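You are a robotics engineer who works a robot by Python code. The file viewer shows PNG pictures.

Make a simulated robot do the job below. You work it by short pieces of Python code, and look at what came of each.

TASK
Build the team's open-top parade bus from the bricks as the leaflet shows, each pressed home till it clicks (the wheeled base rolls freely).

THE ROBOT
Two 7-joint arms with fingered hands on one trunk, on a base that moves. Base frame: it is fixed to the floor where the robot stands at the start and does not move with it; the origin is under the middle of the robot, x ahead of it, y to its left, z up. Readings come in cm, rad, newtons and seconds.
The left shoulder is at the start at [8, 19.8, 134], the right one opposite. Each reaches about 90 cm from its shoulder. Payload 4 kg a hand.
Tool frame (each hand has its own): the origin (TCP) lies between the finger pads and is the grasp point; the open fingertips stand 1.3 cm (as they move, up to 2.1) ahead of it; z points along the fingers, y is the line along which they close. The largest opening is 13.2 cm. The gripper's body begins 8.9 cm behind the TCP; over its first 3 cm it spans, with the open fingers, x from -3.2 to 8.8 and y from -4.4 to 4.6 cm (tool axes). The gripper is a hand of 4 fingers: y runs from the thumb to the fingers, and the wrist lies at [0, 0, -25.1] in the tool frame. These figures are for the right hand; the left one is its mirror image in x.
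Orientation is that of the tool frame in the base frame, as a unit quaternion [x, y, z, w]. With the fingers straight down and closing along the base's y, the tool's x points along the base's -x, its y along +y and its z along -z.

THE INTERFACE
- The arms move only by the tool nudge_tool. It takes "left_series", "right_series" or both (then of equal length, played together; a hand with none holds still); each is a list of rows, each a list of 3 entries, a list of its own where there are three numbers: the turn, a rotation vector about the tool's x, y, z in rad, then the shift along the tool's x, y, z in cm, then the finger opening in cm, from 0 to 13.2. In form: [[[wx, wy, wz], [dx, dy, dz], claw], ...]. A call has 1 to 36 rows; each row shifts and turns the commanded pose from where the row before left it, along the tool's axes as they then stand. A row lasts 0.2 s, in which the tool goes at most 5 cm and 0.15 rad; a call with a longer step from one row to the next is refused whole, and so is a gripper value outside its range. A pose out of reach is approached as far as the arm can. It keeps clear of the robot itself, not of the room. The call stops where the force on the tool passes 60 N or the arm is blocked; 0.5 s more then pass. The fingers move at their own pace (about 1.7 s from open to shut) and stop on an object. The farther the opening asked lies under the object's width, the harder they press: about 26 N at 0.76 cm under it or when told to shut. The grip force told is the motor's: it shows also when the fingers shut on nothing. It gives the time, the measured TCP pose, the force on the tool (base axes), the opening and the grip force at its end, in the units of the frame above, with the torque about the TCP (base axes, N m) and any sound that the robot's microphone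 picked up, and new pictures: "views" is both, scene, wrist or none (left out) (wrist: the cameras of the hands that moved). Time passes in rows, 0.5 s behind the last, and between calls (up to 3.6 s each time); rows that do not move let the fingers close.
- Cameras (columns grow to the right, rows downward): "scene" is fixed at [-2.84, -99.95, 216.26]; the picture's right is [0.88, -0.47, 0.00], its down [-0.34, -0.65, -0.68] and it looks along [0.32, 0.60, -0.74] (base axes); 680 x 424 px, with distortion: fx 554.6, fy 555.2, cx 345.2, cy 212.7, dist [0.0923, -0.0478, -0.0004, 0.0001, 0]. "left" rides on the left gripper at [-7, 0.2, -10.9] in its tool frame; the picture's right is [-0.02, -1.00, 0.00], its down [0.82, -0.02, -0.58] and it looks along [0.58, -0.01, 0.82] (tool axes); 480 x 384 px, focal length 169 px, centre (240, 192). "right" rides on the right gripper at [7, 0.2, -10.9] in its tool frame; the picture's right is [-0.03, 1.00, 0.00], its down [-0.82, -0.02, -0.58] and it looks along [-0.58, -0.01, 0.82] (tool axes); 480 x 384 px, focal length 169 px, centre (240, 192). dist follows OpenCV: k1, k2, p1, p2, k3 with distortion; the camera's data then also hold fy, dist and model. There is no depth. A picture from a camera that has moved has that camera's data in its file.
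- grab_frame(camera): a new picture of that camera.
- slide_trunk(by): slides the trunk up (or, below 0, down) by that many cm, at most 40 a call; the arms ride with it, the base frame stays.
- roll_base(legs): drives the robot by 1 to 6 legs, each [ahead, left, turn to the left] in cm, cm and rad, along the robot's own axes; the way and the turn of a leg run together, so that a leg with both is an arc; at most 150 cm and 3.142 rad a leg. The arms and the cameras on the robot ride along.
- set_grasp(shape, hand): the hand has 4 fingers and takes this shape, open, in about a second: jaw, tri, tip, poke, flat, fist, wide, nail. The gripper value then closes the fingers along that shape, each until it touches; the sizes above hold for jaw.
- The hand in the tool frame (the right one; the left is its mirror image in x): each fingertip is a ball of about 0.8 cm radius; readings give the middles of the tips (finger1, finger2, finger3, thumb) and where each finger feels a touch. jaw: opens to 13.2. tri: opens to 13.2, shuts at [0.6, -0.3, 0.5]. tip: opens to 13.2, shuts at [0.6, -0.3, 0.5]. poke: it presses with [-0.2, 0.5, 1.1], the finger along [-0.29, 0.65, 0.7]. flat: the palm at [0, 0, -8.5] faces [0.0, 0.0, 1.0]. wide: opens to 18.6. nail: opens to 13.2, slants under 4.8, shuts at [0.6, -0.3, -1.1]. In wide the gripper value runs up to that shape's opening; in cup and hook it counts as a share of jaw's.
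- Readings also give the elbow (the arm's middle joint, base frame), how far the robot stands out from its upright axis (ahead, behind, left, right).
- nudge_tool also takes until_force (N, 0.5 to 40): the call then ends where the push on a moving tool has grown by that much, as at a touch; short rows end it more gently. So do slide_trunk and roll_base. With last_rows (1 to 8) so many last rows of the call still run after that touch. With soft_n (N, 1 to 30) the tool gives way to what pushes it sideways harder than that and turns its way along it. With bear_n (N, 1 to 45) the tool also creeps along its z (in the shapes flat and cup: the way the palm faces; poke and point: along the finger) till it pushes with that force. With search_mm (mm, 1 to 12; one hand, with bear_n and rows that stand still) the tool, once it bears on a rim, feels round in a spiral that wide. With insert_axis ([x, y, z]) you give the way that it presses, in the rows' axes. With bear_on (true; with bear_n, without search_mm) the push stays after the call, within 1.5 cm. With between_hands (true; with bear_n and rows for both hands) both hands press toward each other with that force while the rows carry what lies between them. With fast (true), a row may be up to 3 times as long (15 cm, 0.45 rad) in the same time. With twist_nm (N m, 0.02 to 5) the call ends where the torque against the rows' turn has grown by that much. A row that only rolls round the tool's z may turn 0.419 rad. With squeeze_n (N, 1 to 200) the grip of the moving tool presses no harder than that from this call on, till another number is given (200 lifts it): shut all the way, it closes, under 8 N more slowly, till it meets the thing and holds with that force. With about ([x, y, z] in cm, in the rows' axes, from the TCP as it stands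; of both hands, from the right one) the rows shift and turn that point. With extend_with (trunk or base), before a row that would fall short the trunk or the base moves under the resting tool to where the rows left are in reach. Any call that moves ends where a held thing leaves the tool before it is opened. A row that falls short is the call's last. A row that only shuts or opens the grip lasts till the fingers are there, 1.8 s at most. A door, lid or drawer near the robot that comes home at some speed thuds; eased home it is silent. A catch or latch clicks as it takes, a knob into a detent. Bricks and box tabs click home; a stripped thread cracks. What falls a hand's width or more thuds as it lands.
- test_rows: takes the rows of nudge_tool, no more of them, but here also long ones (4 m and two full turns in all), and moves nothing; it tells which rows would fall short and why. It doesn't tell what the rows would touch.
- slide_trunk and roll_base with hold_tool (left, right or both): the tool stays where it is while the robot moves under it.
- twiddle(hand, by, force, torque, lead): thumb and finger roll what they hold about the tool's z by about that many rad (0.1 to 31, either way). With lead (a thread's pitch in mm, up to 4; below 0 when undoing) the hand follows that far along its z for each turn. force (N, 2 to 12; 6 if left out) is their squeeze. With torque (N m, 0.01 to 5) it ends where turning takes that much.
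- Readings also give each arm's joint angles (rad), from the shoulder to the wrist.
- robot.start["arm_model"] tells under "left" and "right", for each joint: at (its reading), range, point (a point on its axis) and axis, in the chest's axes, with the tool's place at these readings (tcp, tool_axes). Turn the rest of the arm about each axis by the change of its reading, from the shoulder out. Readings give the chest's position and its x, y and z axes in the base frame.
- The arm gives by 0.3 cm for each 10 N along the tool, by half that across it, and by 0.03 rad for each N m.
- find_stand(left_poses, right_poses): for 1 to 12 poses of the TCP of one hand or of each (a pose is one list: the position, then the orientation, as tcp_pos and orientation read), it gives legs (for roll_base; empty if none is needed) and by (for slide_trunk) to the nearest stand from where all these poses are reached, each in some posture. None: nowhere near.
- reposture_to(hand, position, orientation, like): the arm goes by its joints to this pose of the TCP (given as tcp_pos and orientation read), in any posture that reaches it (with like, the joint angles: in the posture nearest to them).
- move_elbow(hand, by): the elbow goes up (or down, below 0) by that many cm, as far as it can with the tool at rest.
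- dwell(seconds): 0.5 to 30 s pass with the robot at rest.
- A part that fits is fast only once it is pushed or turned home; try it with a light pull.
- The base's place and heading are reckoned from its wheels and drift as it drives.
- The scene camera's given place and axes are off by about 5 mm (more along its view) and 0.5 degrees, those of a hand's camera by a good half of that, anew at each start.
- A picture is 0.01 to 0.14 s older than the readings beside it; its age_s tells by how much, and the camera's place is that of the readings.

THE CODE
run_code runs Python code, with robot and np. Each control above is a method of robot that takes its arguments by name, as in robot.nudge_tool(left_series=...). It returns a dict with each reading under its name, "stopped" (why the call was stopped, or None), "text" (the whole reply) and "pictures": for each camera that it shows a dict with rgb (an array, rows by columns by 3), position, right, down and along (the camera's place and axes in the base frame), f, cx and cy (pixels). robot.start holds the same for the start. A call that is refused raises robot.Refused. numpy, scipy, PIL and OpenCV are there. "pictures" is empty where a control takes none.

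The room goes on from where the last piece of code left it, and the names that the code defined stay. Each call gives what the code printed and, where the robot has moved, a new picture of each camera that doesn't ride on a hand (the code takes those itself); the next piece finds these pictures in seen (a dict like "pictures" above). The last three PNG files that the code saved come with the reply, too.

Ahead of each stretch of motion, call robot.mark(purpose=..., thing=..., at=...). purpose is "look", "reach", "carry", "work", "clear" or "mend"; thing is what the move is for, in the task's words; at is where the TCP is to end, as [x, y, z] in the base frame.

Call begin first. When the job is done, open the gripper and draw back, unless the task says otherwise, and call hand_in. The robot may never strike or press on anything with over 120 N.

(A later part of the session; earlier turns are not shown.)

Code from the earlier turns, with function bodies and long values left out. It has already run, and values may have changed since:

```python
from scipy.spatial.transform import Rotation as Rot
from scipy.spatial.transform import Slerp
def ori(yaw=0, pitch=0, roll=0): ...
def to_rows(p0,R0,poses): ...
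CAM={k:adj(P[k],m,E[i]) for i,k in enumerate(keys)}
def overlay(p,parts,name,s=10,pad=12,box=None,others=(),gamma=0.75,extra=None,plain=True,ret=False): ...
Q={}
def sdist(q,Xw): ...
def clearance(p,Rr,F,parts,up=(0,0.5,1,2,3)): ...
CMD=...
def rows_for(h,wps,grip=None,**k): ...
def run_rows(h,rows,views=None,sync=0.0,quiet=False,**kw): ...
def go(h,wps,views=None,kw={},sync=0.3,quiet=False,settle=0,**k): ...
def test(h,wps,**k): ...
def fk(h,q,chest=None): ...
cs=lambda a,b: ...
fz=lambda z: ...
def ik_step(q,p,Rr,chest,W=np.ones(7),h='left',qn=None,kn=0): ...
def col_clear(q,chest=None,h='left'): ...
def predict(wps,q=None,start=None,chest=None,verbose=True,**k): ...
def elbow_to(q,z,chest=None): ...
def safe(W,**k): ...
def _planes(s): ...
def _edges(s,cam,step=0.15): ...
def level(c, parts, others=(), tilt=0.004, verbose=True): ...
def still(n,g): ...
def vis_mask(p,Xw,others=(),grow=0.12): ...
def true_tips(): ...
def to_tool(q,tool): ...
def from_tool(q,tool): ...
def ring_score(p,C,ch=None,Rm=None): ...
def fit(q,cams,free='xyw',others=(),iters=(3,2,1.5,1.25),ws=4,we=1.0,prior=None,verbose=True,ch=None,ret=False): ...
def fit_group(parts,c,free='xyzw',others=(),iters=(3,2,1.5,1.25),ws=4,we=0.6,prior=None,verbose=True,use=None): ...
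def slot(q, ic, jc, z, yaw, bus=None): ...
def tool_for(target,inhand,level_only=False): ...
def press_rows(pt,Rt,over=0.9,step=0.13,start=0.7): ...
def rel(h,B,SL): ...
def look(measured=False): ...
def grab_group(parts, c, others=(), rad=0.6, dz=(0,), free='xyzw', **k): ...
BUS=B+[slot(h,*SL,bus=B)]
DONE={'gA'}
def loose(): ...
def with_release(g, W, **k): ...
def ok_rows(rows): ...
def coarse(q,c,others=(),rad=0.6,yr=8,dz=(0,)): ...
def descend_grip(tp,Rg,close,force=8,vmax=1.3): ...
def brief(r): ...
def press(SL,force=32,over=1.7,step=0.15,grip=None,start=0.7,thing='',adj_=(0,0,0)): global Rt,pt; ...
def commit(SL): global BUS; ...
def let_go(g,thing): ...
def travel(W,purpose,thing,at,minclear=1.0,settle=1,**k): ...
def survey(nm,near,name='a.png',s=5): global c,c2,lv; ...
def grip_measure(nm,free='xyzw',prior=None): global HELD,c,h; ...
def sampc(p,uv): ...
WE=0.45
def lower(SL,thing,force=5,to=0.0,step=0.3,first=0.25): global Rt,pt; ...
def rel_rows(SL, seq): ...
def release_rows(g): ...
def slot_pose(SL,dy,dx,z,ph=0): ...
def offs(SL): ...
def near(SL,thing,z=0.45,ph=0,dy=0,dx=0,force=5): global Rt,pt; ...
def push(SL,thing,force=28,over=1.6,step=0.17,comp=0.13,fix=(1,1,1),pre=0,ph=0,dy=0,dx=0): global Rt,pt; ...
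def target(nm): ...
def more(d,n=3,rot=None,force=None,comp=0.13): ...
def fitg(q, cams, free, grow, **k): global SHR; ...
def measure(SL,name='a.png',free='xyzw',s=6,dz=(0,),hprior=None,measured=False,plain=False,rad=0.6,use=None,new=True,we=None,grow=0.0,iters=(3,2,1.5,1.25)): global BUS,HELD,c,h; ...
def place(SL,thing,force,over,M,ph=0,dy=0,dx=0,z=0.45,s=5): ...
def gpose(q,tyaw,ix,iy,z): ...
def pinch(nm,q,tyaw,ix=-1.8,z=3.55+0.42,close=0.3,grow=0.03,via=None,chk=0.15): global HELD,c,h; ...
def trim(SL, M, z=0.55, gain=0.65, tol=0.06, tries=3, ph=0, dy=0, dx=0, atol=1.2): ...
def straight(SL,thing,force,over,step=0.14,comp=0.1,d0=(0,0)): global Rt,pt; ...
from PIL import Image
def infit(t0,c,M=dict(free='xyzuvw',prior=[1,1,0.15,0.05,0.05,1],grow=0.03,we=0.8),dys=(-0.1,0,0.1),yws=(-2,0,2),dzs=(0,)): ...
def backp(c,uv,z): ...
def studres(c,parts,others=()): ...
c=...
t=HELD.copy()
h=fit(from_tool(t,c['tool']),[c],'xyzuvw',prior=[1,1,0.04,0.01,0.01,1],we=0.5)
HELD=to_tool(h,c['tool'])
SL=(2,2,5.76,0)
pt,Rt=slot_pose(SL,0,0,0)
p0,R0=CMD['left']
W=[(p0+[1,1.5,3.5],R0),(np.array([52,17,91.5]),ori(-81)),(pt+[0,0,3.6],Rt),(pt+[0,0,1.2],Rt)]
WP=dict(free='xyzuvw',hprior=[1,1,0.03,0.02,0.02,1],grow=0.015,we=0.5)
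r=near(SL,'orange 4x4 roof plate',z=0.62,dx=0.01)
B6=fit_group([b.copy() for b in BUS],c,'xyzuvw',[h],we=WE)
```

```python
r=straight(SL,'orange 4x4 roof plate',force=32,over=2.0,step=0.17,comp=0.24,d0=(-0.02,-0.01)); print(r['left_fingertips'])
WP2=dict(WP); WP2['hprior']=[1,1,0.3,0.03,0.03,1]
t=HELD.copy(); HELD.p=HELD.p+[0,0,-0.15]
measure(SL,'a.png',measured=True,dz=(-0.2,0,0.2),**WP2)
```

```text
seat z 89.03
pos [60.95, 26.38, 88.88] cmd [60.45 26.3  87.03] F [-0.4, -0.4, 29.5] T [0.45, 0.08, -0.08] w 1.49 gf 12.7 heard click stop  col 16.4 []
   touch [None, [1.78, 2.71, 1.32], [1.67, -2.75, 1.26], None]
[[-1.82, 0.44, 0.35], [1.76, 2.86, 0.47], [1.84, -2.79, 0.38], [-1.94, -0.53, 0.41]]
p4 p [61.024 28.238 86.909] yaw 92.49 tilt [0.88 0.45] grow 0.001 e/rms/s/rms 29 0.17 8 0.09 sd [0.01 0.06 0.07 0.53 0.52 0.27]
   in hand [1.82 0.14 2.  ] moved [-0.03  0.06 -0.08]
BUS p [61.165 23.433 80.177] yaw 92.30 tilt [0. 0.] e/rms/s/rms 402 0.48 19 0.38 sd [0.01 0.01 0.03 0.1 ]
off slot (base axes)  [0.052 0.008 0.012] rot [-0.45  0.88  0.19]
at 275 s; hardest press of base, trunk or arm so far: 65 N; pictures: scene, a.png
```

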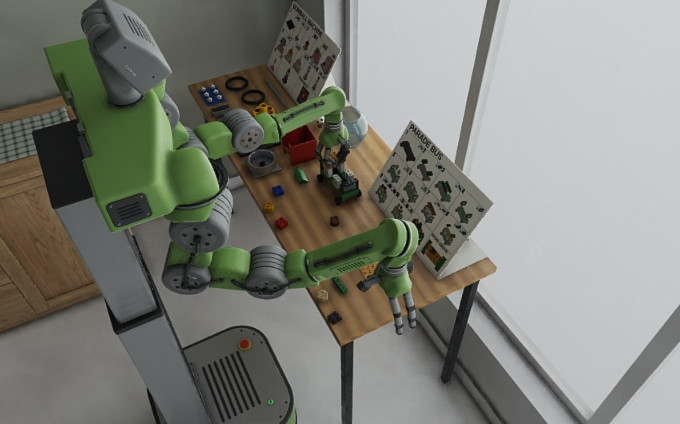

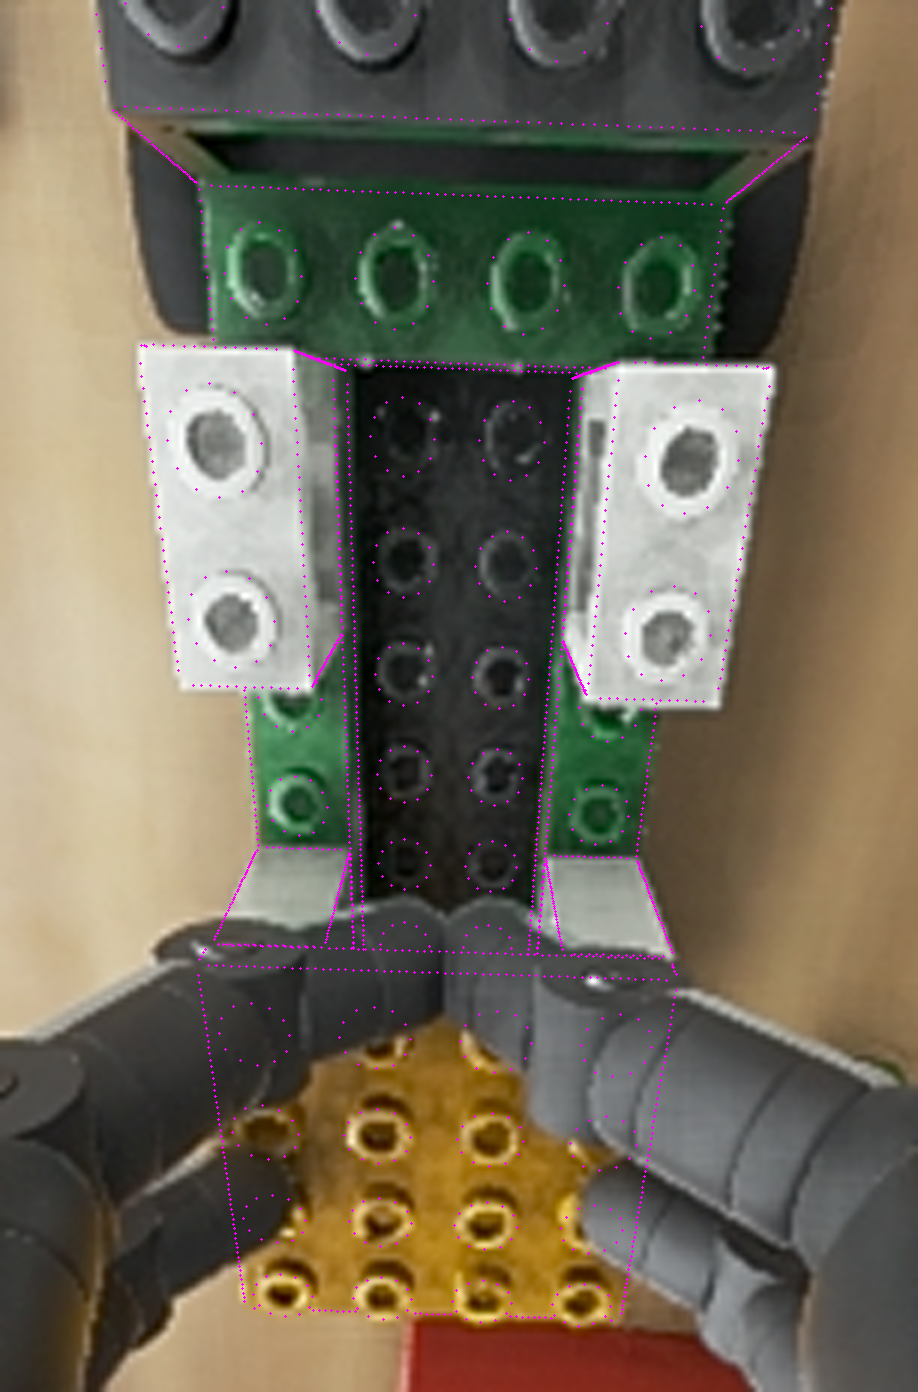

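```python
commit(SL)
pt=np.array([60.95,26.36,89.0])
robot.mark(purpose='clear',thing='orange 4x4 roof plate',at=[60.95,26.36,89.1])
p0,R0=CMD['left']; p1=np.array([60.95,26.36,89.0])
rows=to_rows(p0,R0,[(p0+(p1-p0)*s_,R0,0) for s_ in (0.5,1)])+still(1,6.0)
r=run_rows('left',rows,quiet=True,squeeze_n=12); brief(r); print(r['left_fingertips'])
c=look(True); BUS=grab_group(BUS,c,we=WE); overlay(c,BUS,'a.png',s=5); studres(c,BUS[-1:])
q=Q['p6']; tp,Rg=gpose(q,q.yaw-180,3.4,0,2.15); print(tp)
p0,R0=CMD['left']
W=[(p0+[0,0,2.6],R0),(np.array([57,6,90.5]),ori(-92)),(tp+[0,0,4.5],Rg),(tp+[0,0,2.0],Rg),(tp-[0,0,0.3],Rg)]
print(predict(W)); print(robot.test_rows(left_series=rows_for('left',W,vmax=3.6))['text'])
```

```text
pos [61.0, 26.33, 88.91] cmd [60.95 26.36 89.  ] F [-0.4, 0.9, -1.1] T [-0.05, -0.01, 0.0] w 5.99 gf 0.1 heard None stop  col 16.5 []
[[-1.81, 3.71, 0.51], [1.74, 3.93, 0.5], [1.77, -3.92, 0.49], [-1.85, -3.78, 0.47]]
BUS p [61.141 23.455 80.181] yaw 92.04 tilt [0. 0.] e/rms/s/rms 589 0.43 36 0.19 sd [0.   0.   0.01 0.05]
   p4 i 3.5 j 3.5 dx,dy [-0.     0.008] w 0.99
   p4 i 3.5 j 2.5 dx,dy [-0.008  0.019] w 0.99
   p4 i 3.5 j 1.5 dx,dy [ 0.004 -0.013] w 0.99
   p4 i 3.5 j 0.5 dx,dy [0.008 0.008] w 0.96
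   p4 i 2.5 j 3.5 dx,dy [-0.  0.] w 0.98
   p4 i 2.5 j 2.5 dx,dy [0.008 0.008] w 0.99
   p4 i 2.5 j 1.5 dx,dy [ 0.013 -0.004] w 0.95
   p4 i 2.5 j 0.5 dx,dy [ 0.027 -0.017] w 0.98
   p4 i 1.5 j 3.5 dx,dy [0.004 0.032] w 0.98
   p4 i 1.5 j 2.5 dx,dy [0.    0.013] w 0.98
   p4 i 1.5 j 1.5 dx,dy [ 0.004 -0.004] w 0.99
   p4 i 1.5 j 0.5 dx,dy [0.019 0.008] w 0.92
   p4 i 0.5 j 3.5 dx,dy [0.008 0.017] w 0.99
   p4 i 0.5 j 2.5 dx,dy [ 0.004 -0.   ] w 0.98
   p4 i 0.5 j 1.5 dx,dy [-0.008 -0.013] w 0.98
   p4 i 0.5 j 0.5 dx,dy [ 0.004 -0.004] w 0.97
[ 53.23657402 -14.88672402  80.12      ]
q [-0.65  0.8   0.3   0.19  0.45 -1.52  0.99] min column clearance 11.7 err 0.000 max dq 0.18
(array([-0.65485767,  0.79659745,  0.2974913 ,  0.18858993,  0.44545703, -1.52476328,  0.98606303]), 11.710164326950789)
every row is in reach
left fingertips at the last pose, as now bent (base frame): [[56.6, -17.1, 79.3], [57.2, -13.6, 79.3], [49.4, -12.6, 79.3], [49.1, -16.3, 79.3]]
at 276 s; hardest press of base, trunk or arm so far: 65 N; pictures: scene, a.png
```

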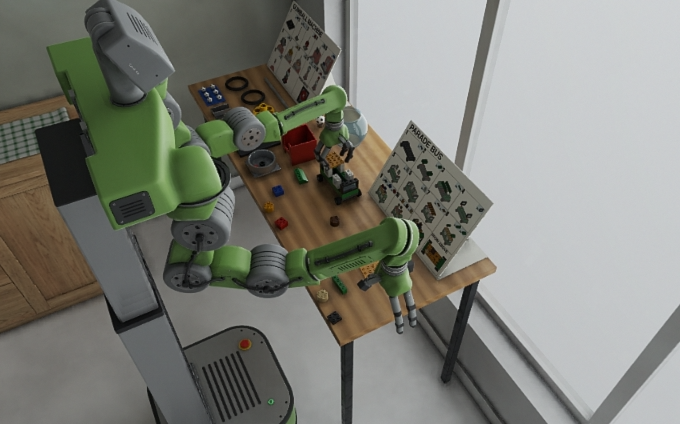

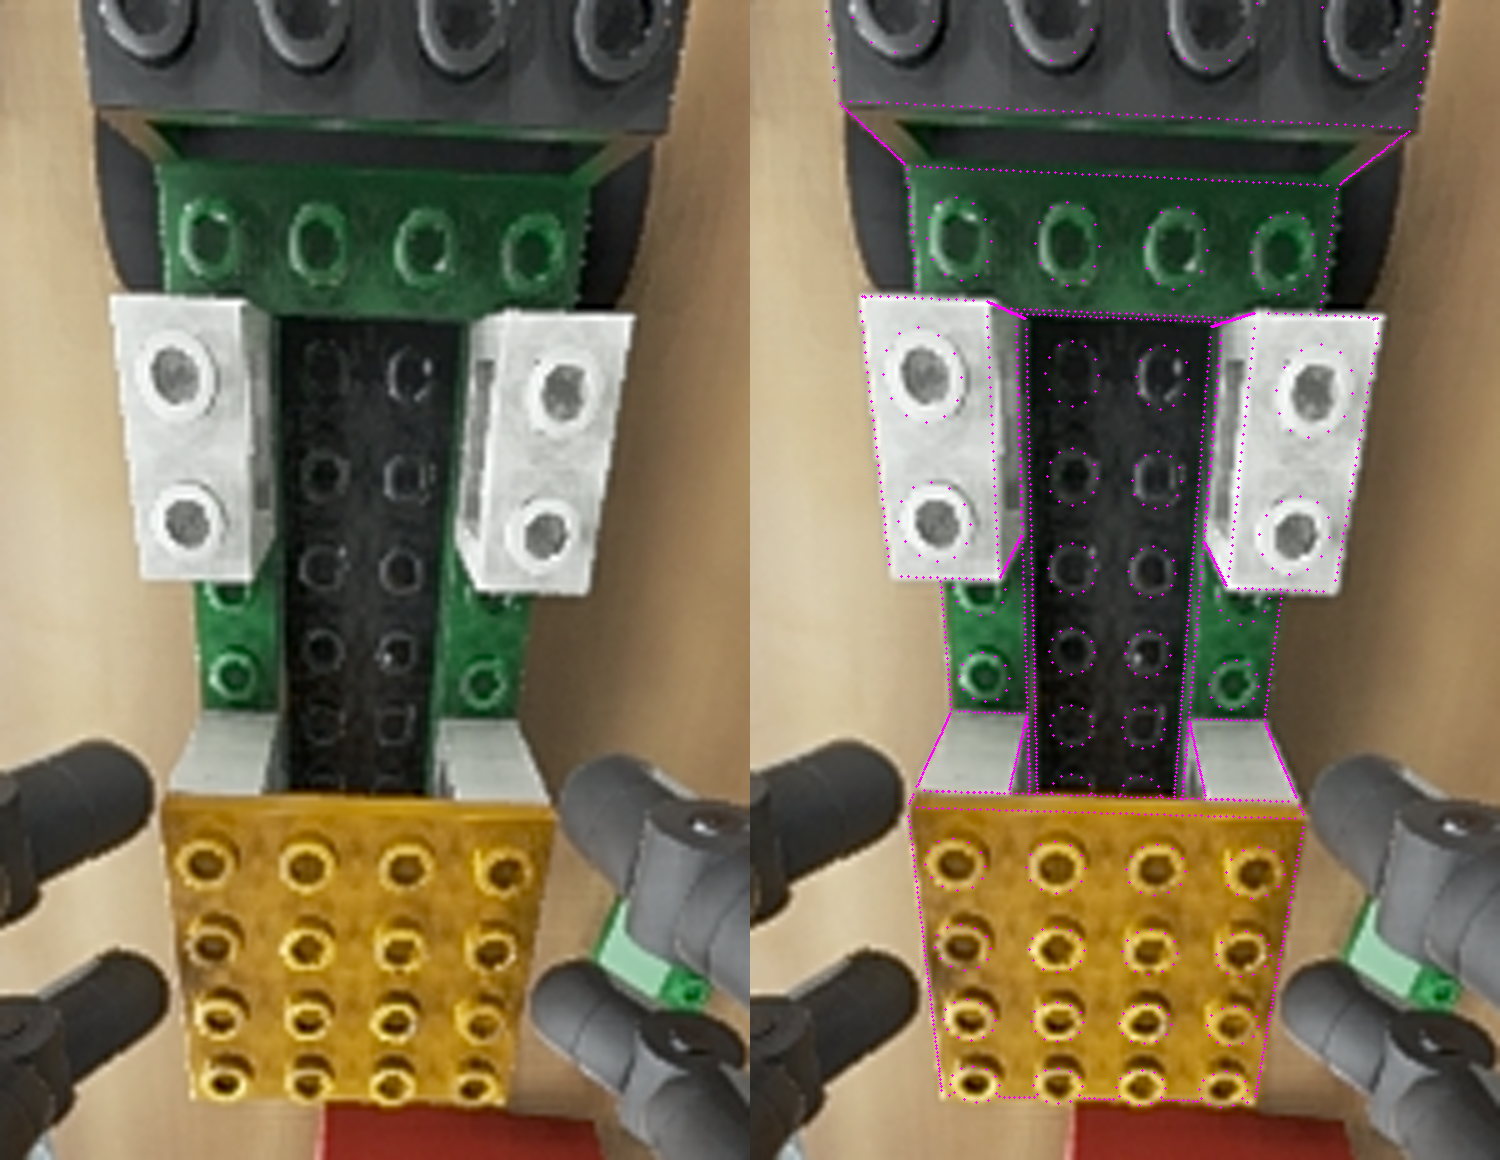

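```python
W=W[:-1]
r=travel(W,'reach','orange 4x6 roof plate',tp,vmax=3.6)
c=look(); q2=fit(coarse(Q['p6'],c,rad=0.5,yr=4),[c],'xyzuvw'); print(to_tool(q2,c['tool']).p.round(2))
overlay(c,[q2],'a.png',s=6,pad=25)
```

```text
q [-0.65  0.71  0.47  0.18  0.48 -1.61  1.02] min column clearance 11.7 err 0.000 max dq 0.15
pos [53.02, -14.97, 82.03] cmd [ 53.17 -14.91  82.09] F [0.0, 0.1, 0.6] T [0.01, -0.01, 0.03] w 6.01 gf 0.0 heard None stop  col 16.0 []
p6 p [ 53.671 -11.385  77.994] yaw 83.42 tilt [0.   0.24] grow 0.018 e/rms/s/rms 215 0.24 24 0.1 sd [0.01 0.02 0.03 0.19 0.24 0.08]
[3.56 0.08 4.1 ]
at 280 s; hardest press of base, trunk or arm so far: 65 N; pictures: scene, a.png
```

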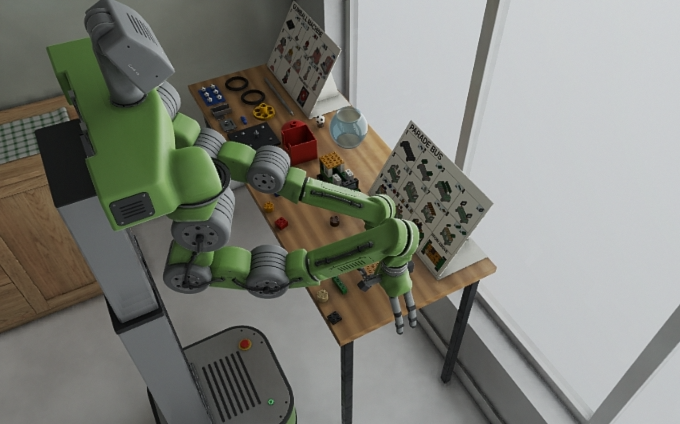

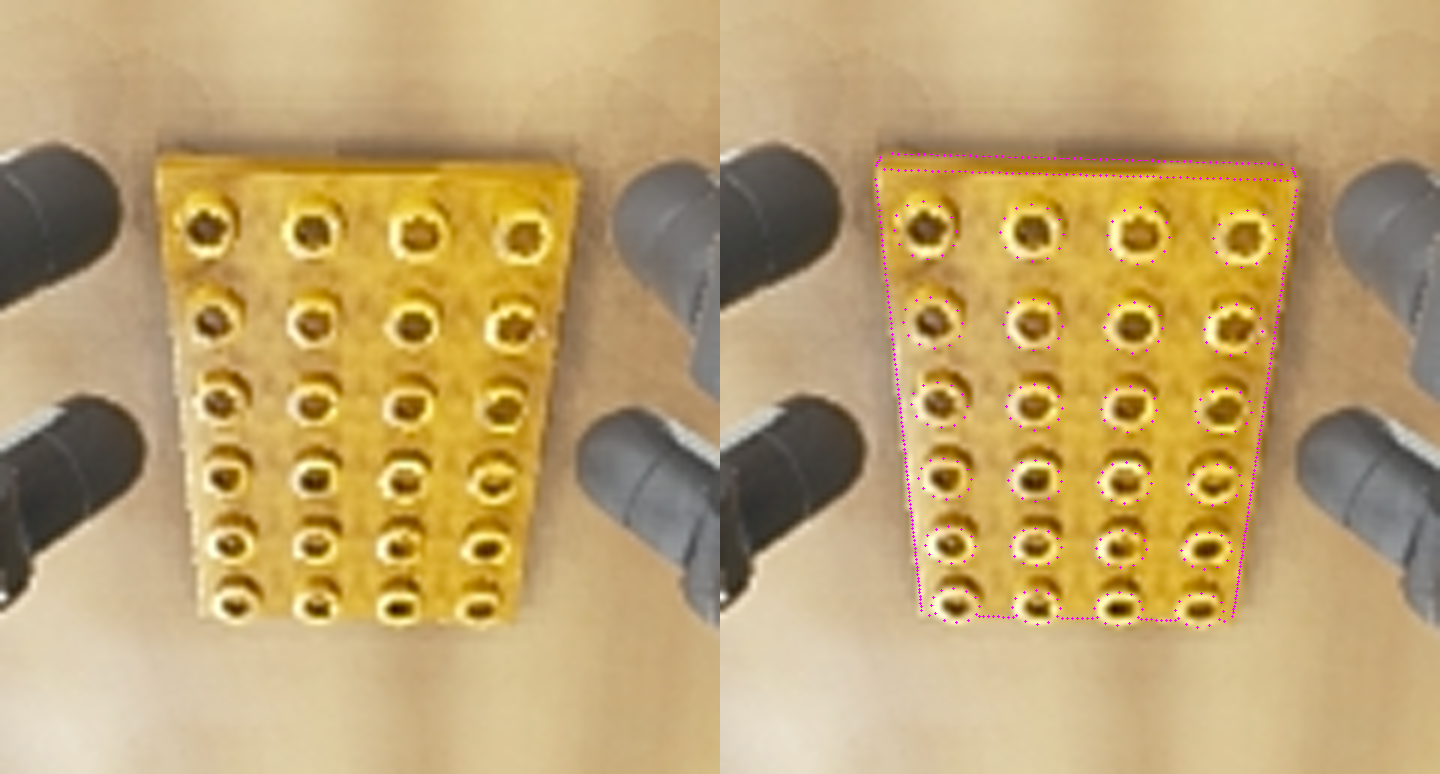

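```python
def plate_down(q2,ix,z=2.14,g=6.0,k=0.5):
    t=q2.copy(); t.p=np.array([ix,0.03,z]); t.R=ori(-180).inv()
    lvl=q2.copy(); n=q2.R.apply([0,0,1]); lvl.R=Rot.from_rotvec(np.cross([0,0,1],n)*k)*Rot.from_euler('z',q2.yaw,degrees=True)
    tp,Rg=tool_for(lvl,t); p0,R0=CMD['left']; print((tp-p0).round(2),np.degrees((Rg*R0.inv()).as_rotvec()).round(2))
    sl=Slerp([0,1],Rot.concatenate([R0,Rg]))
    poses=[(np.r_[(p0+(tp-p0)*a)[:2],p0[2]+(tp[2]-p0[2])*b],sl(a),g) for a,b in [(0.5,0.15),(1,0.4),(1,0.68),(1,0.88),(1,1)]]
    r=run_rows('left',to_rows(p0,R0,poses),quiet=True,until_force=4); brief(r); print(r['left_fingertips'])
    c=look(); q3=fit(coarse(q2,c,rad=0.3,yr=2),[c],'xyzuvw'); print(to_tool(q3,c['tool']).p.round(2), np.degrees((to_tool(q3,c['tool']).R*t.R.inv()).as_rotvec()).round(2))
    return q3
q3=plate_down(q2,3.42)
```

```text
[ 0.08  0.14 -1.95] [-0.14  0.08  0.05]
pos [53.25, -14.72, 80.1] cmd [ 53.25 -14.77  80.14] F [0.3, 0.1, 0.1] T [0.01, -0.05, 0.02] w 6.01 gf 0.1 heard None stop  col 16.5 []
[[-1.83, 3.78, 0.51], [1.74, 3.93, 0.5], [1.79, -3.85, 0.53], [-1.85, -3.78, 0.47]]
p6 p [ 53.578 -11.407  77.979] yaw 83.54 tilt [-0.14  0.24] grow 0.020 e/rms/s/rms 210 0.25 24 0.12 sd [0.01 0.02 0.03 0.17 0.19 0.08]
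[ 3.39 -0.06  2.16] [-0.15 -0.1  -0.13]
at 282 s; hardest press of base, trunk or arm so far: 65 N; pictures: scene
```

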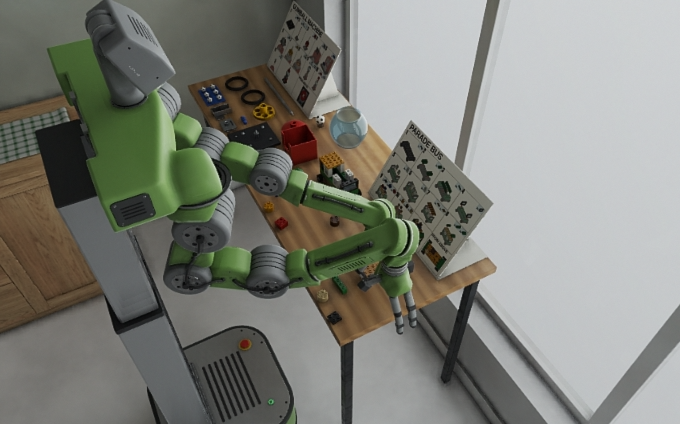

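```python
r=run_rows('left',still(1,3.0),quiet=True,squeeze_n=7.5); brief(r); print(r['left_fingertips'])
c=look(True); h=fit(coarse(q3,c,rad=0.3,yr=2),[c],'xyzuvw'); HELD=to_tool(h,c['tool']); print(HELD.p.round(2))
ok=lambda r: r['left_fingertips'][1][1]>2.4 and r['left_fingertips'][2][1]<-2.4
if ok(r):
    r=run_rows('left',still(1,0),quiet=True,squeeze_n=12); brief(r); print(r['left_fingertips'])
if ok(r):
    robot.mark(purpose='carry',thing='orange 4x6 roof plate',at=[53.25,-14.77,81.5])
    r=run_rows('left',[[[0,0,0],[0,0,-d],0] for d in (0.25,0.35,0.4,0.4)],quiet=True); brief(r); print(r['left_fingertips'])
    c=look(True); h=fit(coarse(from_tool(HELD,c['tool']),c,rad=0.3,yr=2,dz=(0,-0.3,-0.6,-0.9,-1.1)),[c],'xyzuvw'); HELD=to_tool(h,c['tool']); print(HELD.p.round(2))
overlay(c,[h],'b.png',s=6,pad=25)
```

```text
pos [53.18, -14.79, 80.21] cmd [ 53.25 -14.77  80.14] F [0.2, 0.3, 2.7] T [0.05, -0.01, 0.03] w 3.19 gf 0.1 heard None stop  col 16.5 []
   touch [None, [1.77, 2.68, 1.52], [1.85, -2.71, 1.43], None]
[[-1.87, 2.15, 0.5], [1.8, 2.76, 0.59], [1.82, -2.86, 0.66], [-1.92, -2.33, 0.47]]
p6 p [ 53.674 -11.334  77.884] yaw 83.31 tilt [ 0.18 -0.18] grow 0.019 e/rms/s/rms 117 0.28 18 0.11 sd [0.01 0.04 0.04 0.26 0.24 0.09]
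[3.49 0.08 2.33]
pos [53.18, -14.76, 80.29] cmd [ 53.25 -14.77  80.14] F [-0.2, -0.8, 1.2] T [0.03, -0.01, 0.02] w 1.37 gf 12.0 heard None stop  col 16.5 []
   touch [None, [1.93, 2.73, 1.32], [1.94, -2.72, 1.38], None]
[[-1.76, 0.44, 0.38], [1.79, 2.84, 0.51], [1.74, -2.77, 0.5], [-1.89, -0.64, 0.43]]
pos [53.12, -14.73, 81.5] cmd [ 53.25 -14.77  81.54] F [-0.5, -0.6, -0.5] T [-0.02, -0.01, 0.01] w 1.37 gf 12.7 heard None stop  col 15.9 []
   touch [None, [1.84, 2.61, 1.4], [1.93, -2.6, 1.41], None]
[[-1.76, 0.44, 0.38], [1.79, 2.84, 0.51], [1.74, -2.77, 0.5], [-1.89, -0.64, 0.43]]
p6 p [ 53.658 -11.307  79.267] yaw 83.38 tilt [-0.22 -0.  ] grow 0.033 e/rms/s/rms 66 0.25 16 0.09 sd [0.01 0.04 0.05 0.28 0.24 0.11]
[3.46 0.13 2.23]
at 290 s; hardest press of base, trunk or arm so far: 65 N; pictures: scene, b.png
```

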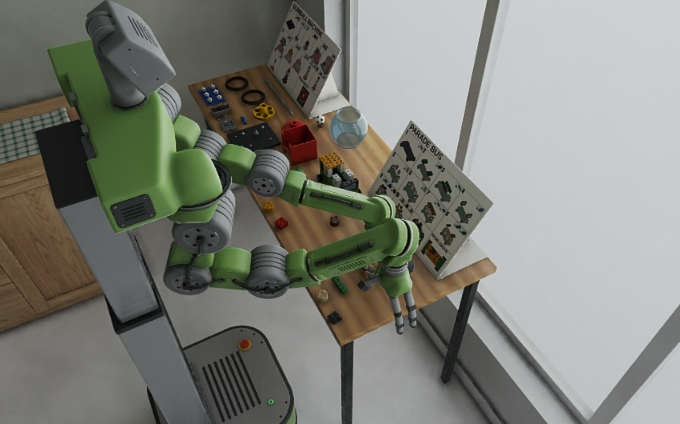

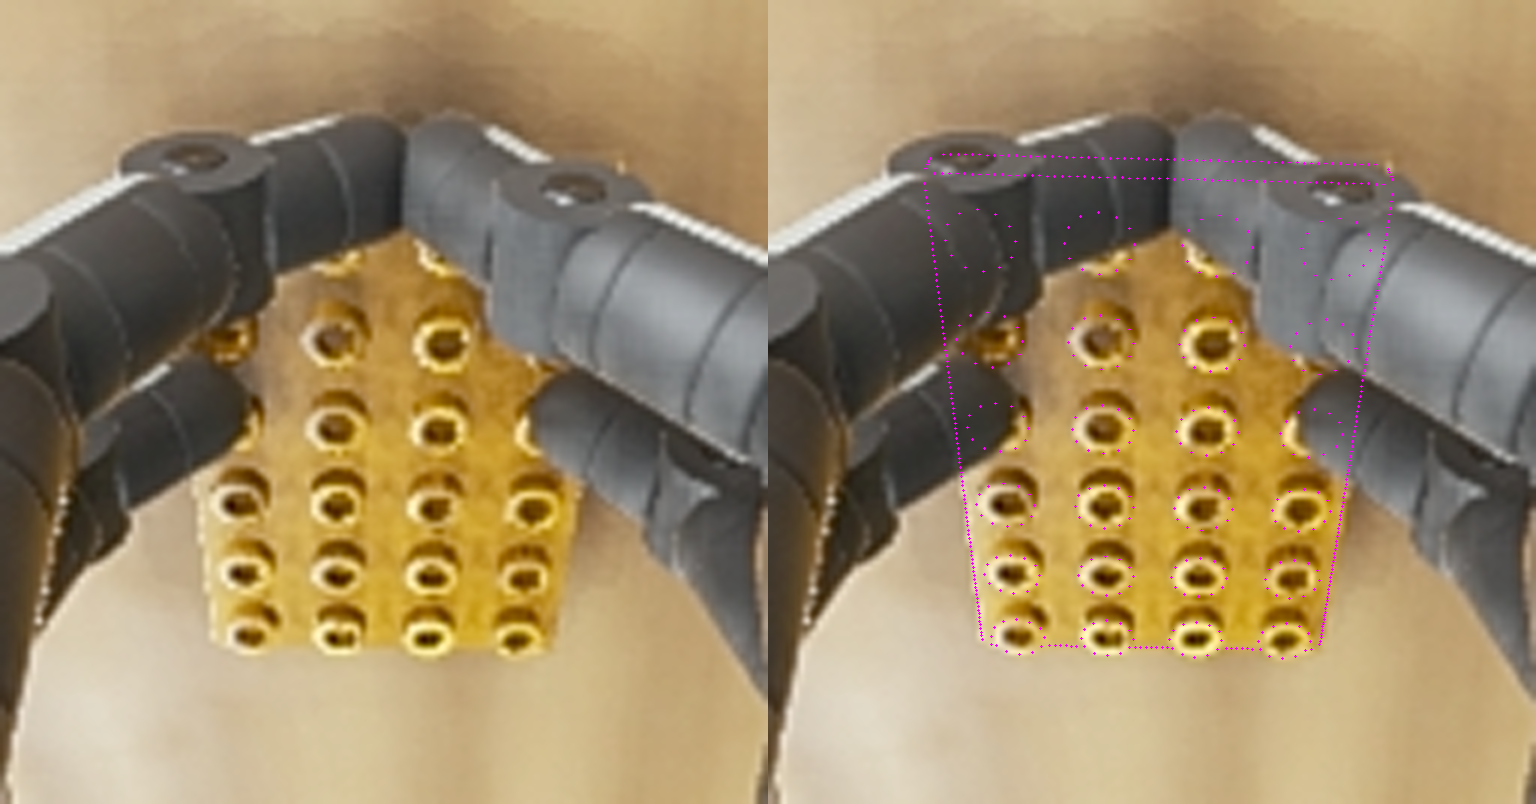

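```python
DONE.add('p6')
SL=(7,2,5.76,0)
pt,Rt=slot_pose(SL,-0.15,0,0,-0.8); print(pt, (Rt*ori(-88).inv()).as_rotvec(degrees=True))
p0,R0=CMD['left']
W=[(p0+[0.5,1.5,4],R0),(np.array([57.5,2,92.3]),ori(-92)),(pt+[0,0,3.6],Rt),(pt+[0,0,1.3],Rt)]
r=travel(W,'carry','orange 4x6 roof plate',pt,vmax=2.4,settle=0)
measure(SL,'a.png',**WP)
B6=fit_group([b.copy() for b in BUS],c,'xyzuvw',[h],we=WE); rel(h,B6,SL)
```

```text
[61.25012119 16.67600294 89.18449075] [-0.84446528  0.06326373 -0.03897864]
q [-0.05  0.33  1.01  0.32  0.7  -2.04  0.76] min column clearance 13.0 err 0.000 max dq 0.11
pos [61.22, 17.0, 90.5] cmd [61.24 16.77 90.49] F [-0.3, 0.7, 0.5] T [-0.02, -0.02, 0.0] w 1.36 gf 12.2 heard None stop  col 15.4 []
   touch [None, [1.81, 2.74, 1.41], [1.8, -2.68, 1.4], None]
p6 p [61.256 20.191 88.215] yaw 91.75 tilt [0.3  1.03] grow -0.020 e/rms/s/rms 62 0.17 16 0.08 sd [0.01 0.03 0.03 0.22 0.25 0.11]
   in hand [3.45 0.13 2.23] moved [-0.02  0.   -0.01]
BUS p [61.047 23.34  80.228] yaw 92.10 tilt [0. 0.] e/rms/s/rms 168 0.3 12 0.09 sd [0.01 0.04 0.03 0.14]
off slot (base axes)  [0.092 0.048 1.266] rot [-1.03  0.3  -0.35]
BUS p [61.075 23.291 80.262] yaw 92.06 tilt [-0.23  0.51] e/rms/s/rms 173 0.33 12 0.07 sd [0.03 0.05 0.04 0.3  0.33 0.19]
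off slot (base axes)  [0.094 0.038 1.204] rot [-0.52  0.53 -0.32]
at 297 s; hardest press of base, trunk or arm so far: 65 N; pictures: scene, a.png
```

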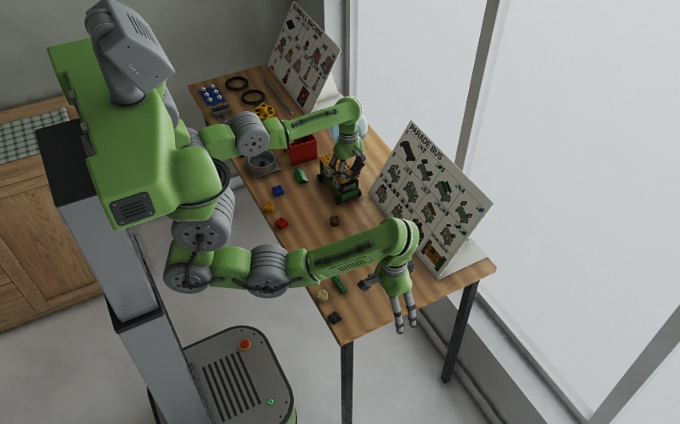

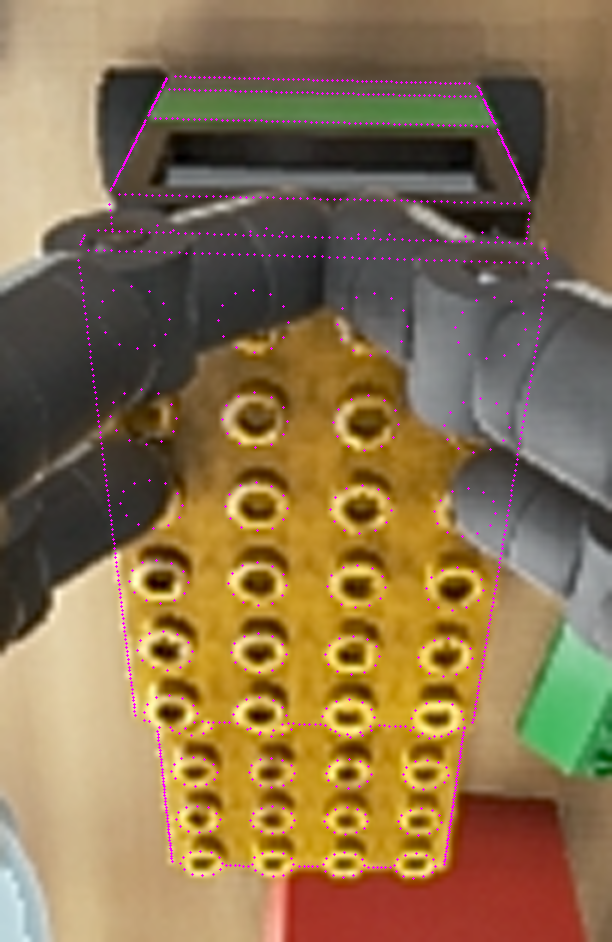

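```python
r=near(SL,'orange 4x6 roof plate',z=0.57,dy=-0.15,dx=0.015,ph=-0.8,force=3)
measure(SL,'a.png',**WP)
B6=fit_group([b.copy() for b in BUS],c,'xyzuvw',[h],we=WE); rel(h,B6,SL)
```

```text
pos [61.08, 16.61, 89.78] cmd [61.18 16.57 89.78] F [0.0, 0.7, 0.1] T [-0.01, -0.02, 0.02] w 1.36 gf 11.9 heard None stop  col 15.1 []
   touch [None, [1.85, 2.78, 1.47], [1.75, -2.63, 1.36], None]
p6 p [61.185 19.986 87.523] yaw 92.12 tilt [-0.03  0.87] grow -0.016 e/rms/s/rms 64 0.18 16 0.08 sd [0.01 0.03 0.03 0.21 0.24 0.12]
   in hand [3.44 0.13 2.22] moved [-0.01 -0.   -0.  ]
BUS p [61.101 23.48  80.278] yaw 92.01 tilt [0. 0.] e/rms/s/rms 154 0.29 16 0.08 sd [0.01 0.04 0.03 0.14]
off slot (base axes)  [-0.029 -0.296  0.525] rot [-0.87 -0.03  0.11]
BUS p [61.097 23.523 80.252] yaw 92.01 tilt [ 0.03 -0.24] e/rms/s/rms 155 0.27 16 0.08 sd [0.03 0.05 0.04 0.21 0.27 0.17]
off slot (base axes)  [-0.028 -0.311  0.565] rot [-1.11 -0.06  0.11]
at 300 s; hardest press of base, trunk or arm so far: 65 N; pictures: scene, a.png
```

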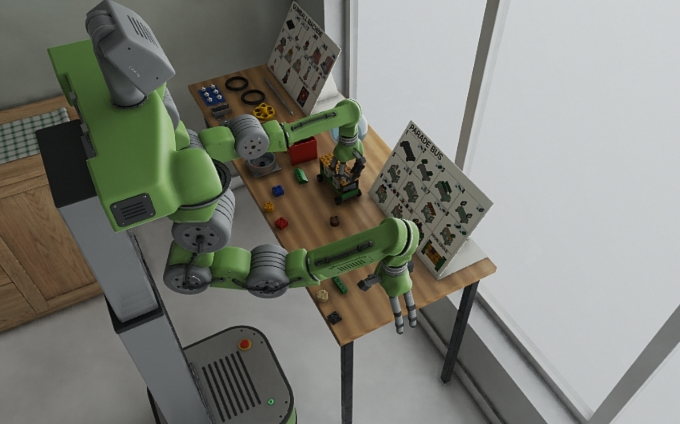

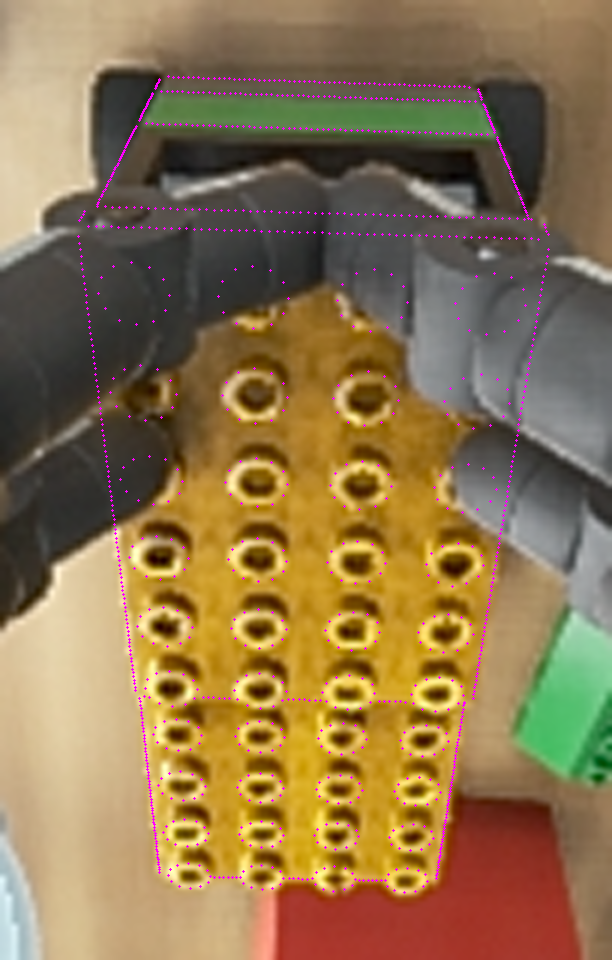

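```python
rows=rel_rows(SL,[(-0.15,0.0,0.53,-0.8),(0.0,0.0,0.52,-0.5)])
r=run_rows('left',rows,quiet=True); brief(r)
measure(SL,'a.png',**WP)
B6=fit_group([b.copy() for b in BUS],c,'xyzuvw',[h],we=WE); rel(h,B6,SL)
```

```text
pos [61.15, 16.79, 89.77] cmd [61.2  16.85 89.75] F [-1.0, 0.5, 0.3] T [0.01, 0.01, -0.01] w 1.36 gf 11.9 heard None stop  col 15.1 []
   touch [None, [1.88, 2.82, 1.48], [1.79, -2.72, 1.39], None]
p6 p [61.214 20.28  87.521] yaw 92.02 tilt [0.02 0.54] grow -0.017 e/rms/s/rms 63 0.17 16 0.07 sd [0.01 0.03 0.03 0.2  0.24 0.11]
   in hand [3.44 0.13 2.22] moved [-0.  0. -0.]
BUS p [61.085 23.518 80.303] yaw 91.85 tilt [0. 0.] e/rms/s/rms 172 0.3 16 0.08 sd [0.01 0.04 0.03 0.13]
off slot (base axes)  [ 0.025 -0.04   0.498] rot [-0.54  0.02  0.17]
BUS p [61.087 23.538 80.291] yaw 91.84 tilt [-0.03 -0.13] e/rms/s/rms 176 0.29 16 0.08 sd [0.03 0.05 0.03 0.24 0.28 0.17]
off slot (base axes)  [ 0.027 -0.044  0.517] rot [-0.67  0.05  0.19]
at 303 s; hardest press of base, trunk or arm so far: 65 N; pictures: scene, a.png
```

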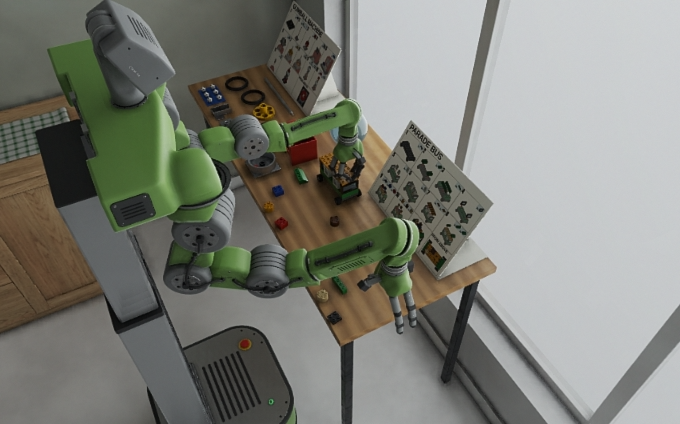

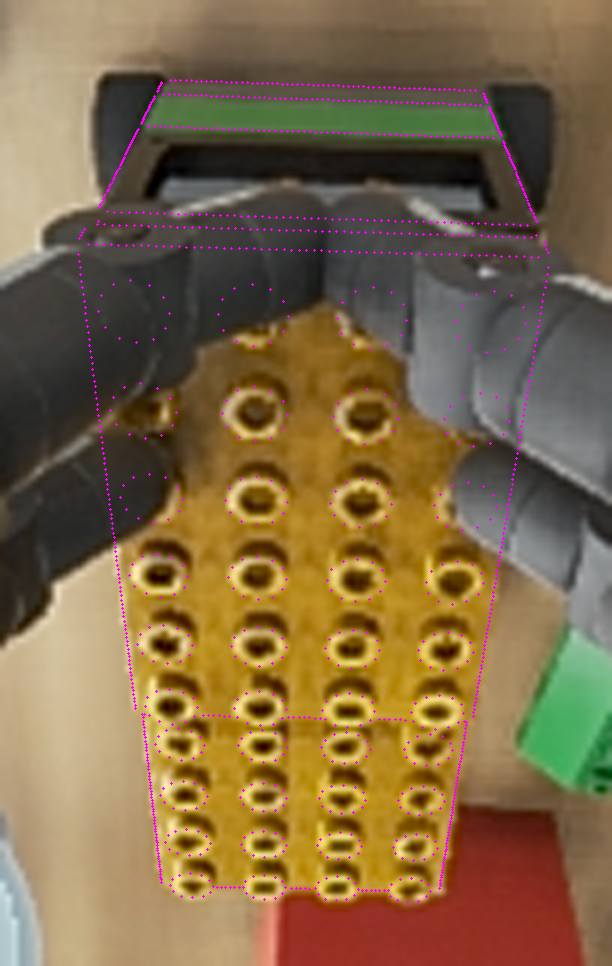

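```python
r=straight(SL,'orange 4x6 roof plate',force=32,over=2.0,step=0.17,comp=0.24,d0=(-0.02,0.06)); print(r['left_fingertips'])
HELD.p=HELD.p+[0,0,-0.2]
measure(SL,'a.png',measured=True,dz=(-0.2,0,0.2),**WP2)
B6=fit_group([b.copy() for b in BUS],c,'xyzuvw',[h],we=WE); rel(h,B6,SL)
```

```text
seat z 89.22
pos [61.06, 16.91, 88.98] cmd [60.68 16.93 87.22] F [-0.9, 0.5, 28.3] T [0.48, 0.13, -0.06] w 1.47 gf 12.1 heard click stop  col 15.0 []
   touch [None, [1.87, 2.84, 1.24], [1.78, -2.57, 1.19], None]
[[-1.76, 0.44, 0.38], [1.84, 2.91, 0.45], [1.85, -2.65, 0.43], [-1.89, -0.64, 0.43]]
p6 p [61.182 20.377 86.944] yaw 92.15 tilt [0.85 0.33] grow -0.026 e/rms/s/rms 55 0.12 16 0.09 sd [0.01 0.05 0.05 0.29 0.28 0.13]
   in hand [3.46 0.22 2.04] moved [0.02 0.09 0.02]
BUS p [61.063 23.505 80.244] yaw 91.70 tilt [0. 0.] e/rms/s/rms 188 0.26 16 0.13 sd [0.01 0.04 0.03 0.13]
off slot (base axes)  [ 0.025  0.071 -0.02 ] rot [-0.33  0.85  0.45]
BUS p [61.023 23.459 80.271] yaw 91.85 tilt [0.4  0.36] e/rms/s/rms 184 0.27 16 0.09 sd [0.02 0.05 0.03 0.24 0.25 0.15]
off slot (base axes)  [ 0.009  0.075 -0.066] rot [0.03 0.45 0.29]
at 307 s; hardest press of base, trunk or arm so far: 65 N; pictures: scene, a.png
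```

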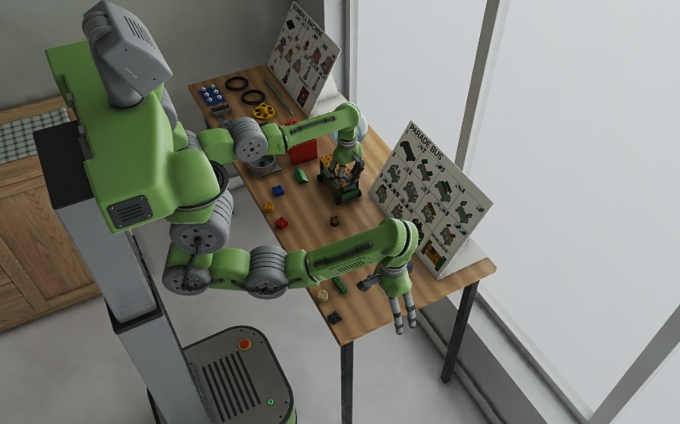

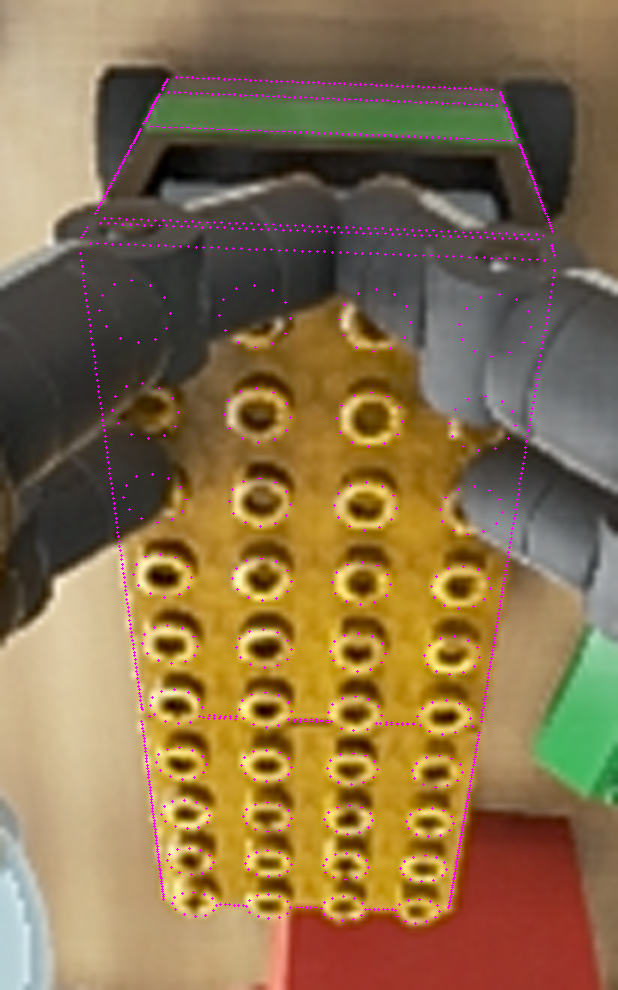

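```python
commit(SL)
robot.mark(purpose='clear',thing='orange 4x6 roof plate',at=[61.1,16.92,89.1])
p0,R0=CMD['left']; p1=np.array([61.12,16.92,89.12])
rows=to_rows(p0,R0,[(p0+(p1-p0)*s_,R0,0) for s_ in (0.5,1)])+still(1,6.0)
r=run_rows('left',rows,quiet=True,squeeze_n=200); brief(r)
c=look(True); BUS=grab_group(BUS,c,we=WE); overlay(c,BUS,'a.png',s=5); studres(c,BUS[-1:])
print(list(CAM.keys()))
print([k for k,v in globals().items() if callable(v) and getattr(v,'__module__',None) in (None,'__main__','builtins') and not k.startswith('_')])
```

```text
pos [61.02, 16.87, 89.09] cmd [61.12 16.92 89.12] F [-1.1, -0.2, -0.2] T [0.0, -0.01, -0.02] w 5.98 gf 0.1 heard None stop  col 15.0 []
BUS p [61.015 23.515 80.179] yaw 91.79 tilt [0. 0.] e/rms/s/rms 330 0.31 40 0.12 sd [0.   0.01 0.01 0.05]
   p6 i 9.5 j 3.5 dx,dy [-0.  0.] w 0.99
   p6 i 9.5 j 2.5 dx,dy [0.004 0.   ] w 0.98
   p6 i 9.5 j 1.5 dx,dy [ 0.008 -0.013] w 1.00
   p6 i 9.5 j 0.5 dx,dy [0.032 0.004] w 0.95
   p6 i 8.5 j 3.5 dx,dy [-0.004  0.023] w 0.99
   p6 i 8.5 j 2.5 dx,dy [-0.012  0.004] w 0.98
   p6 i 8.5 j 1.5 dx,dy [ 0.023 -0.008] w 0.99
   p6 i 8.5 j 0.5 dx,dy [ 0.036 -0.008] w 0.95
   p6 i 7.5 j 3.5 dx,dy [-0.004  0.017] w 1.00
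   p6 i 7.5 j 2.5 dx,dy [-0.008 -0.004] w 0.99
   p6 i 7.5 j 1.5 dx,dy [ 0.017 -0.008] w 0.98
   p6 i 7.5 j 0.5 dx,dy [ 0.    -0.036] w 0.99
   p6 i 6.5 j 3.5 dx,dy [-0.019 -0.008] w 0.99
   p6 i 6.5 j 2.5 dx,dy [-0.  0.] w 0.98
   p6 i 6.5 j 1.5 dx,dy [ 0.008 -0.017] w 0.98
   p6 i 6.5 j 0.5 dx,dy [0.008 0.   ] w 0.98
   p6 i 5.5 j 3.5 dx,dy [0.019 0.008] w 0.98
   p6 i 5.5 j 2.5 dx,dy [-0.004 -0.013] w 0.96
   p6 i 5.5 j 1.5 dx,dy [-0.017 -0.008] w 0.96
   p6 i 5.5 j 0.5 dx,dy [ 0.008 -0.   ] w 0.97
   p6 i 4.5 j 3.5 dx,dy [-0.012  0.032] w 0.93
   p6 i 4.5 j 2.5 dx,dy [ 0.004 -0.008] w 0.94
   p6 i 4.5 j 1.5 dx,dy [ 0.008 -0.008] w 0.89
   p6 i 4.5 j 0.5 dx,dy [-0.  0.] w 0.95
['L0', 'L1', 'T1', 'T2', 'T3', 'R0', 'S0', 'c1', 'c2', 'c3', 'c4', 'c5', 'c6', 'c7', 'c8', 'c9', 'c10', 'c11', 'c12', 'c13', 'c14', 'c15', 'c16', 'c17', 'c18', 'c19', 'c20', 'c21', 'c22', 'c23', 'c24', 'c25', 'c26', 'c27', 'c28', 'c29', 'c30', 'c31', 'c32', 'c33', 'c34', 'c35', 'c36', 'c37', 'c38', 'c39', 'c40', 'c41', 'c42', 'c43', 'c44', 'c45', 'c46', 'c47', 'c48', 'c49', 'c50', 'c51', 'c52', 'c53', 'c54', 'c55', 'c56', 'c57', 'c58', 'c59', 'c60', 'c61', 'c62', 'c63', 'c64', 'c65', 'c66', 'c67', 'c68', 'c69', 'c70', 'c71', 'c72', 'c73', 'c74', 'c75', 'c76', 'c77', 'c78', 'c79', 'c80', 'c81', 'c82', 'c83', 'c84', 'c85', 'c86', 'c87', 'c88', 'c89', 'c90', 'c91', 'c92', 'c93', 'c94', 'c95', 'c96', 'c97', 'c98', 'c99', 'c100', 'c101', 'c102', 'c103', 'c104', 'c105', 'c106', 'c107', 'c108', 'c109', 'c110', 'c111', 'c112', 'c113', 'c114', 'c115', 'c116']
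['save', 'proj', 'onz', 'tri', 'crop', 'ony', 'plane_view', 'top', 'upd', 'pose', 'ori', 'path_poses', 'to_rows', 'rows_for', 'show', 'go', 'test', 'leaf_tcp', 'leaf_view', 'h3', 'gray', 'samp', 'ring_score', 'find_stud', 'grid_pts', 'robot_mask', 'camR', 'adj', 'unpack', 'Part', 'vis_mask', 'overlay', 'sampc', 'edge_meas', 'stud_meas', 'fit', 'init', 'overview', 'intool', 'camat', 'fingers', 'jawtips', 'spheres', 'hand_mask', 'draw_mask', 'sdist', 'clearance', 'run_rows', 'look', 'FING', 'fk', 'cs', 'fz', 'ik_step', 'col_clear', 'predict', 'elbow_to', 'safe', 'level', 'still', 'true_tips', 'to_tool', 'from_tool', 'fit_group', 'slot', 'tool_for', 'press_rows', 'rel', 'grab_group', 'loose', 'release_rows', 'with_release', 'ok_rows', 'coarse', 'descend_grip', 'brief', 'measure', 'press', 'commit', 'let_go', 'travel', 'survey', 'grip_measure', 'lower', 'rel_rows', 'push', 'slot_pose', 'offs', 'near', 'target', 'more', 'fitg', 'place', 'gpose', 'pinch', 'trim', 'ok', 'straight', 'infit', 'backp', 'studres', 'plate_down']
at 309 s; hardest press of base, trunk or arm so far: 65 N; pictures: scene, a.png
```

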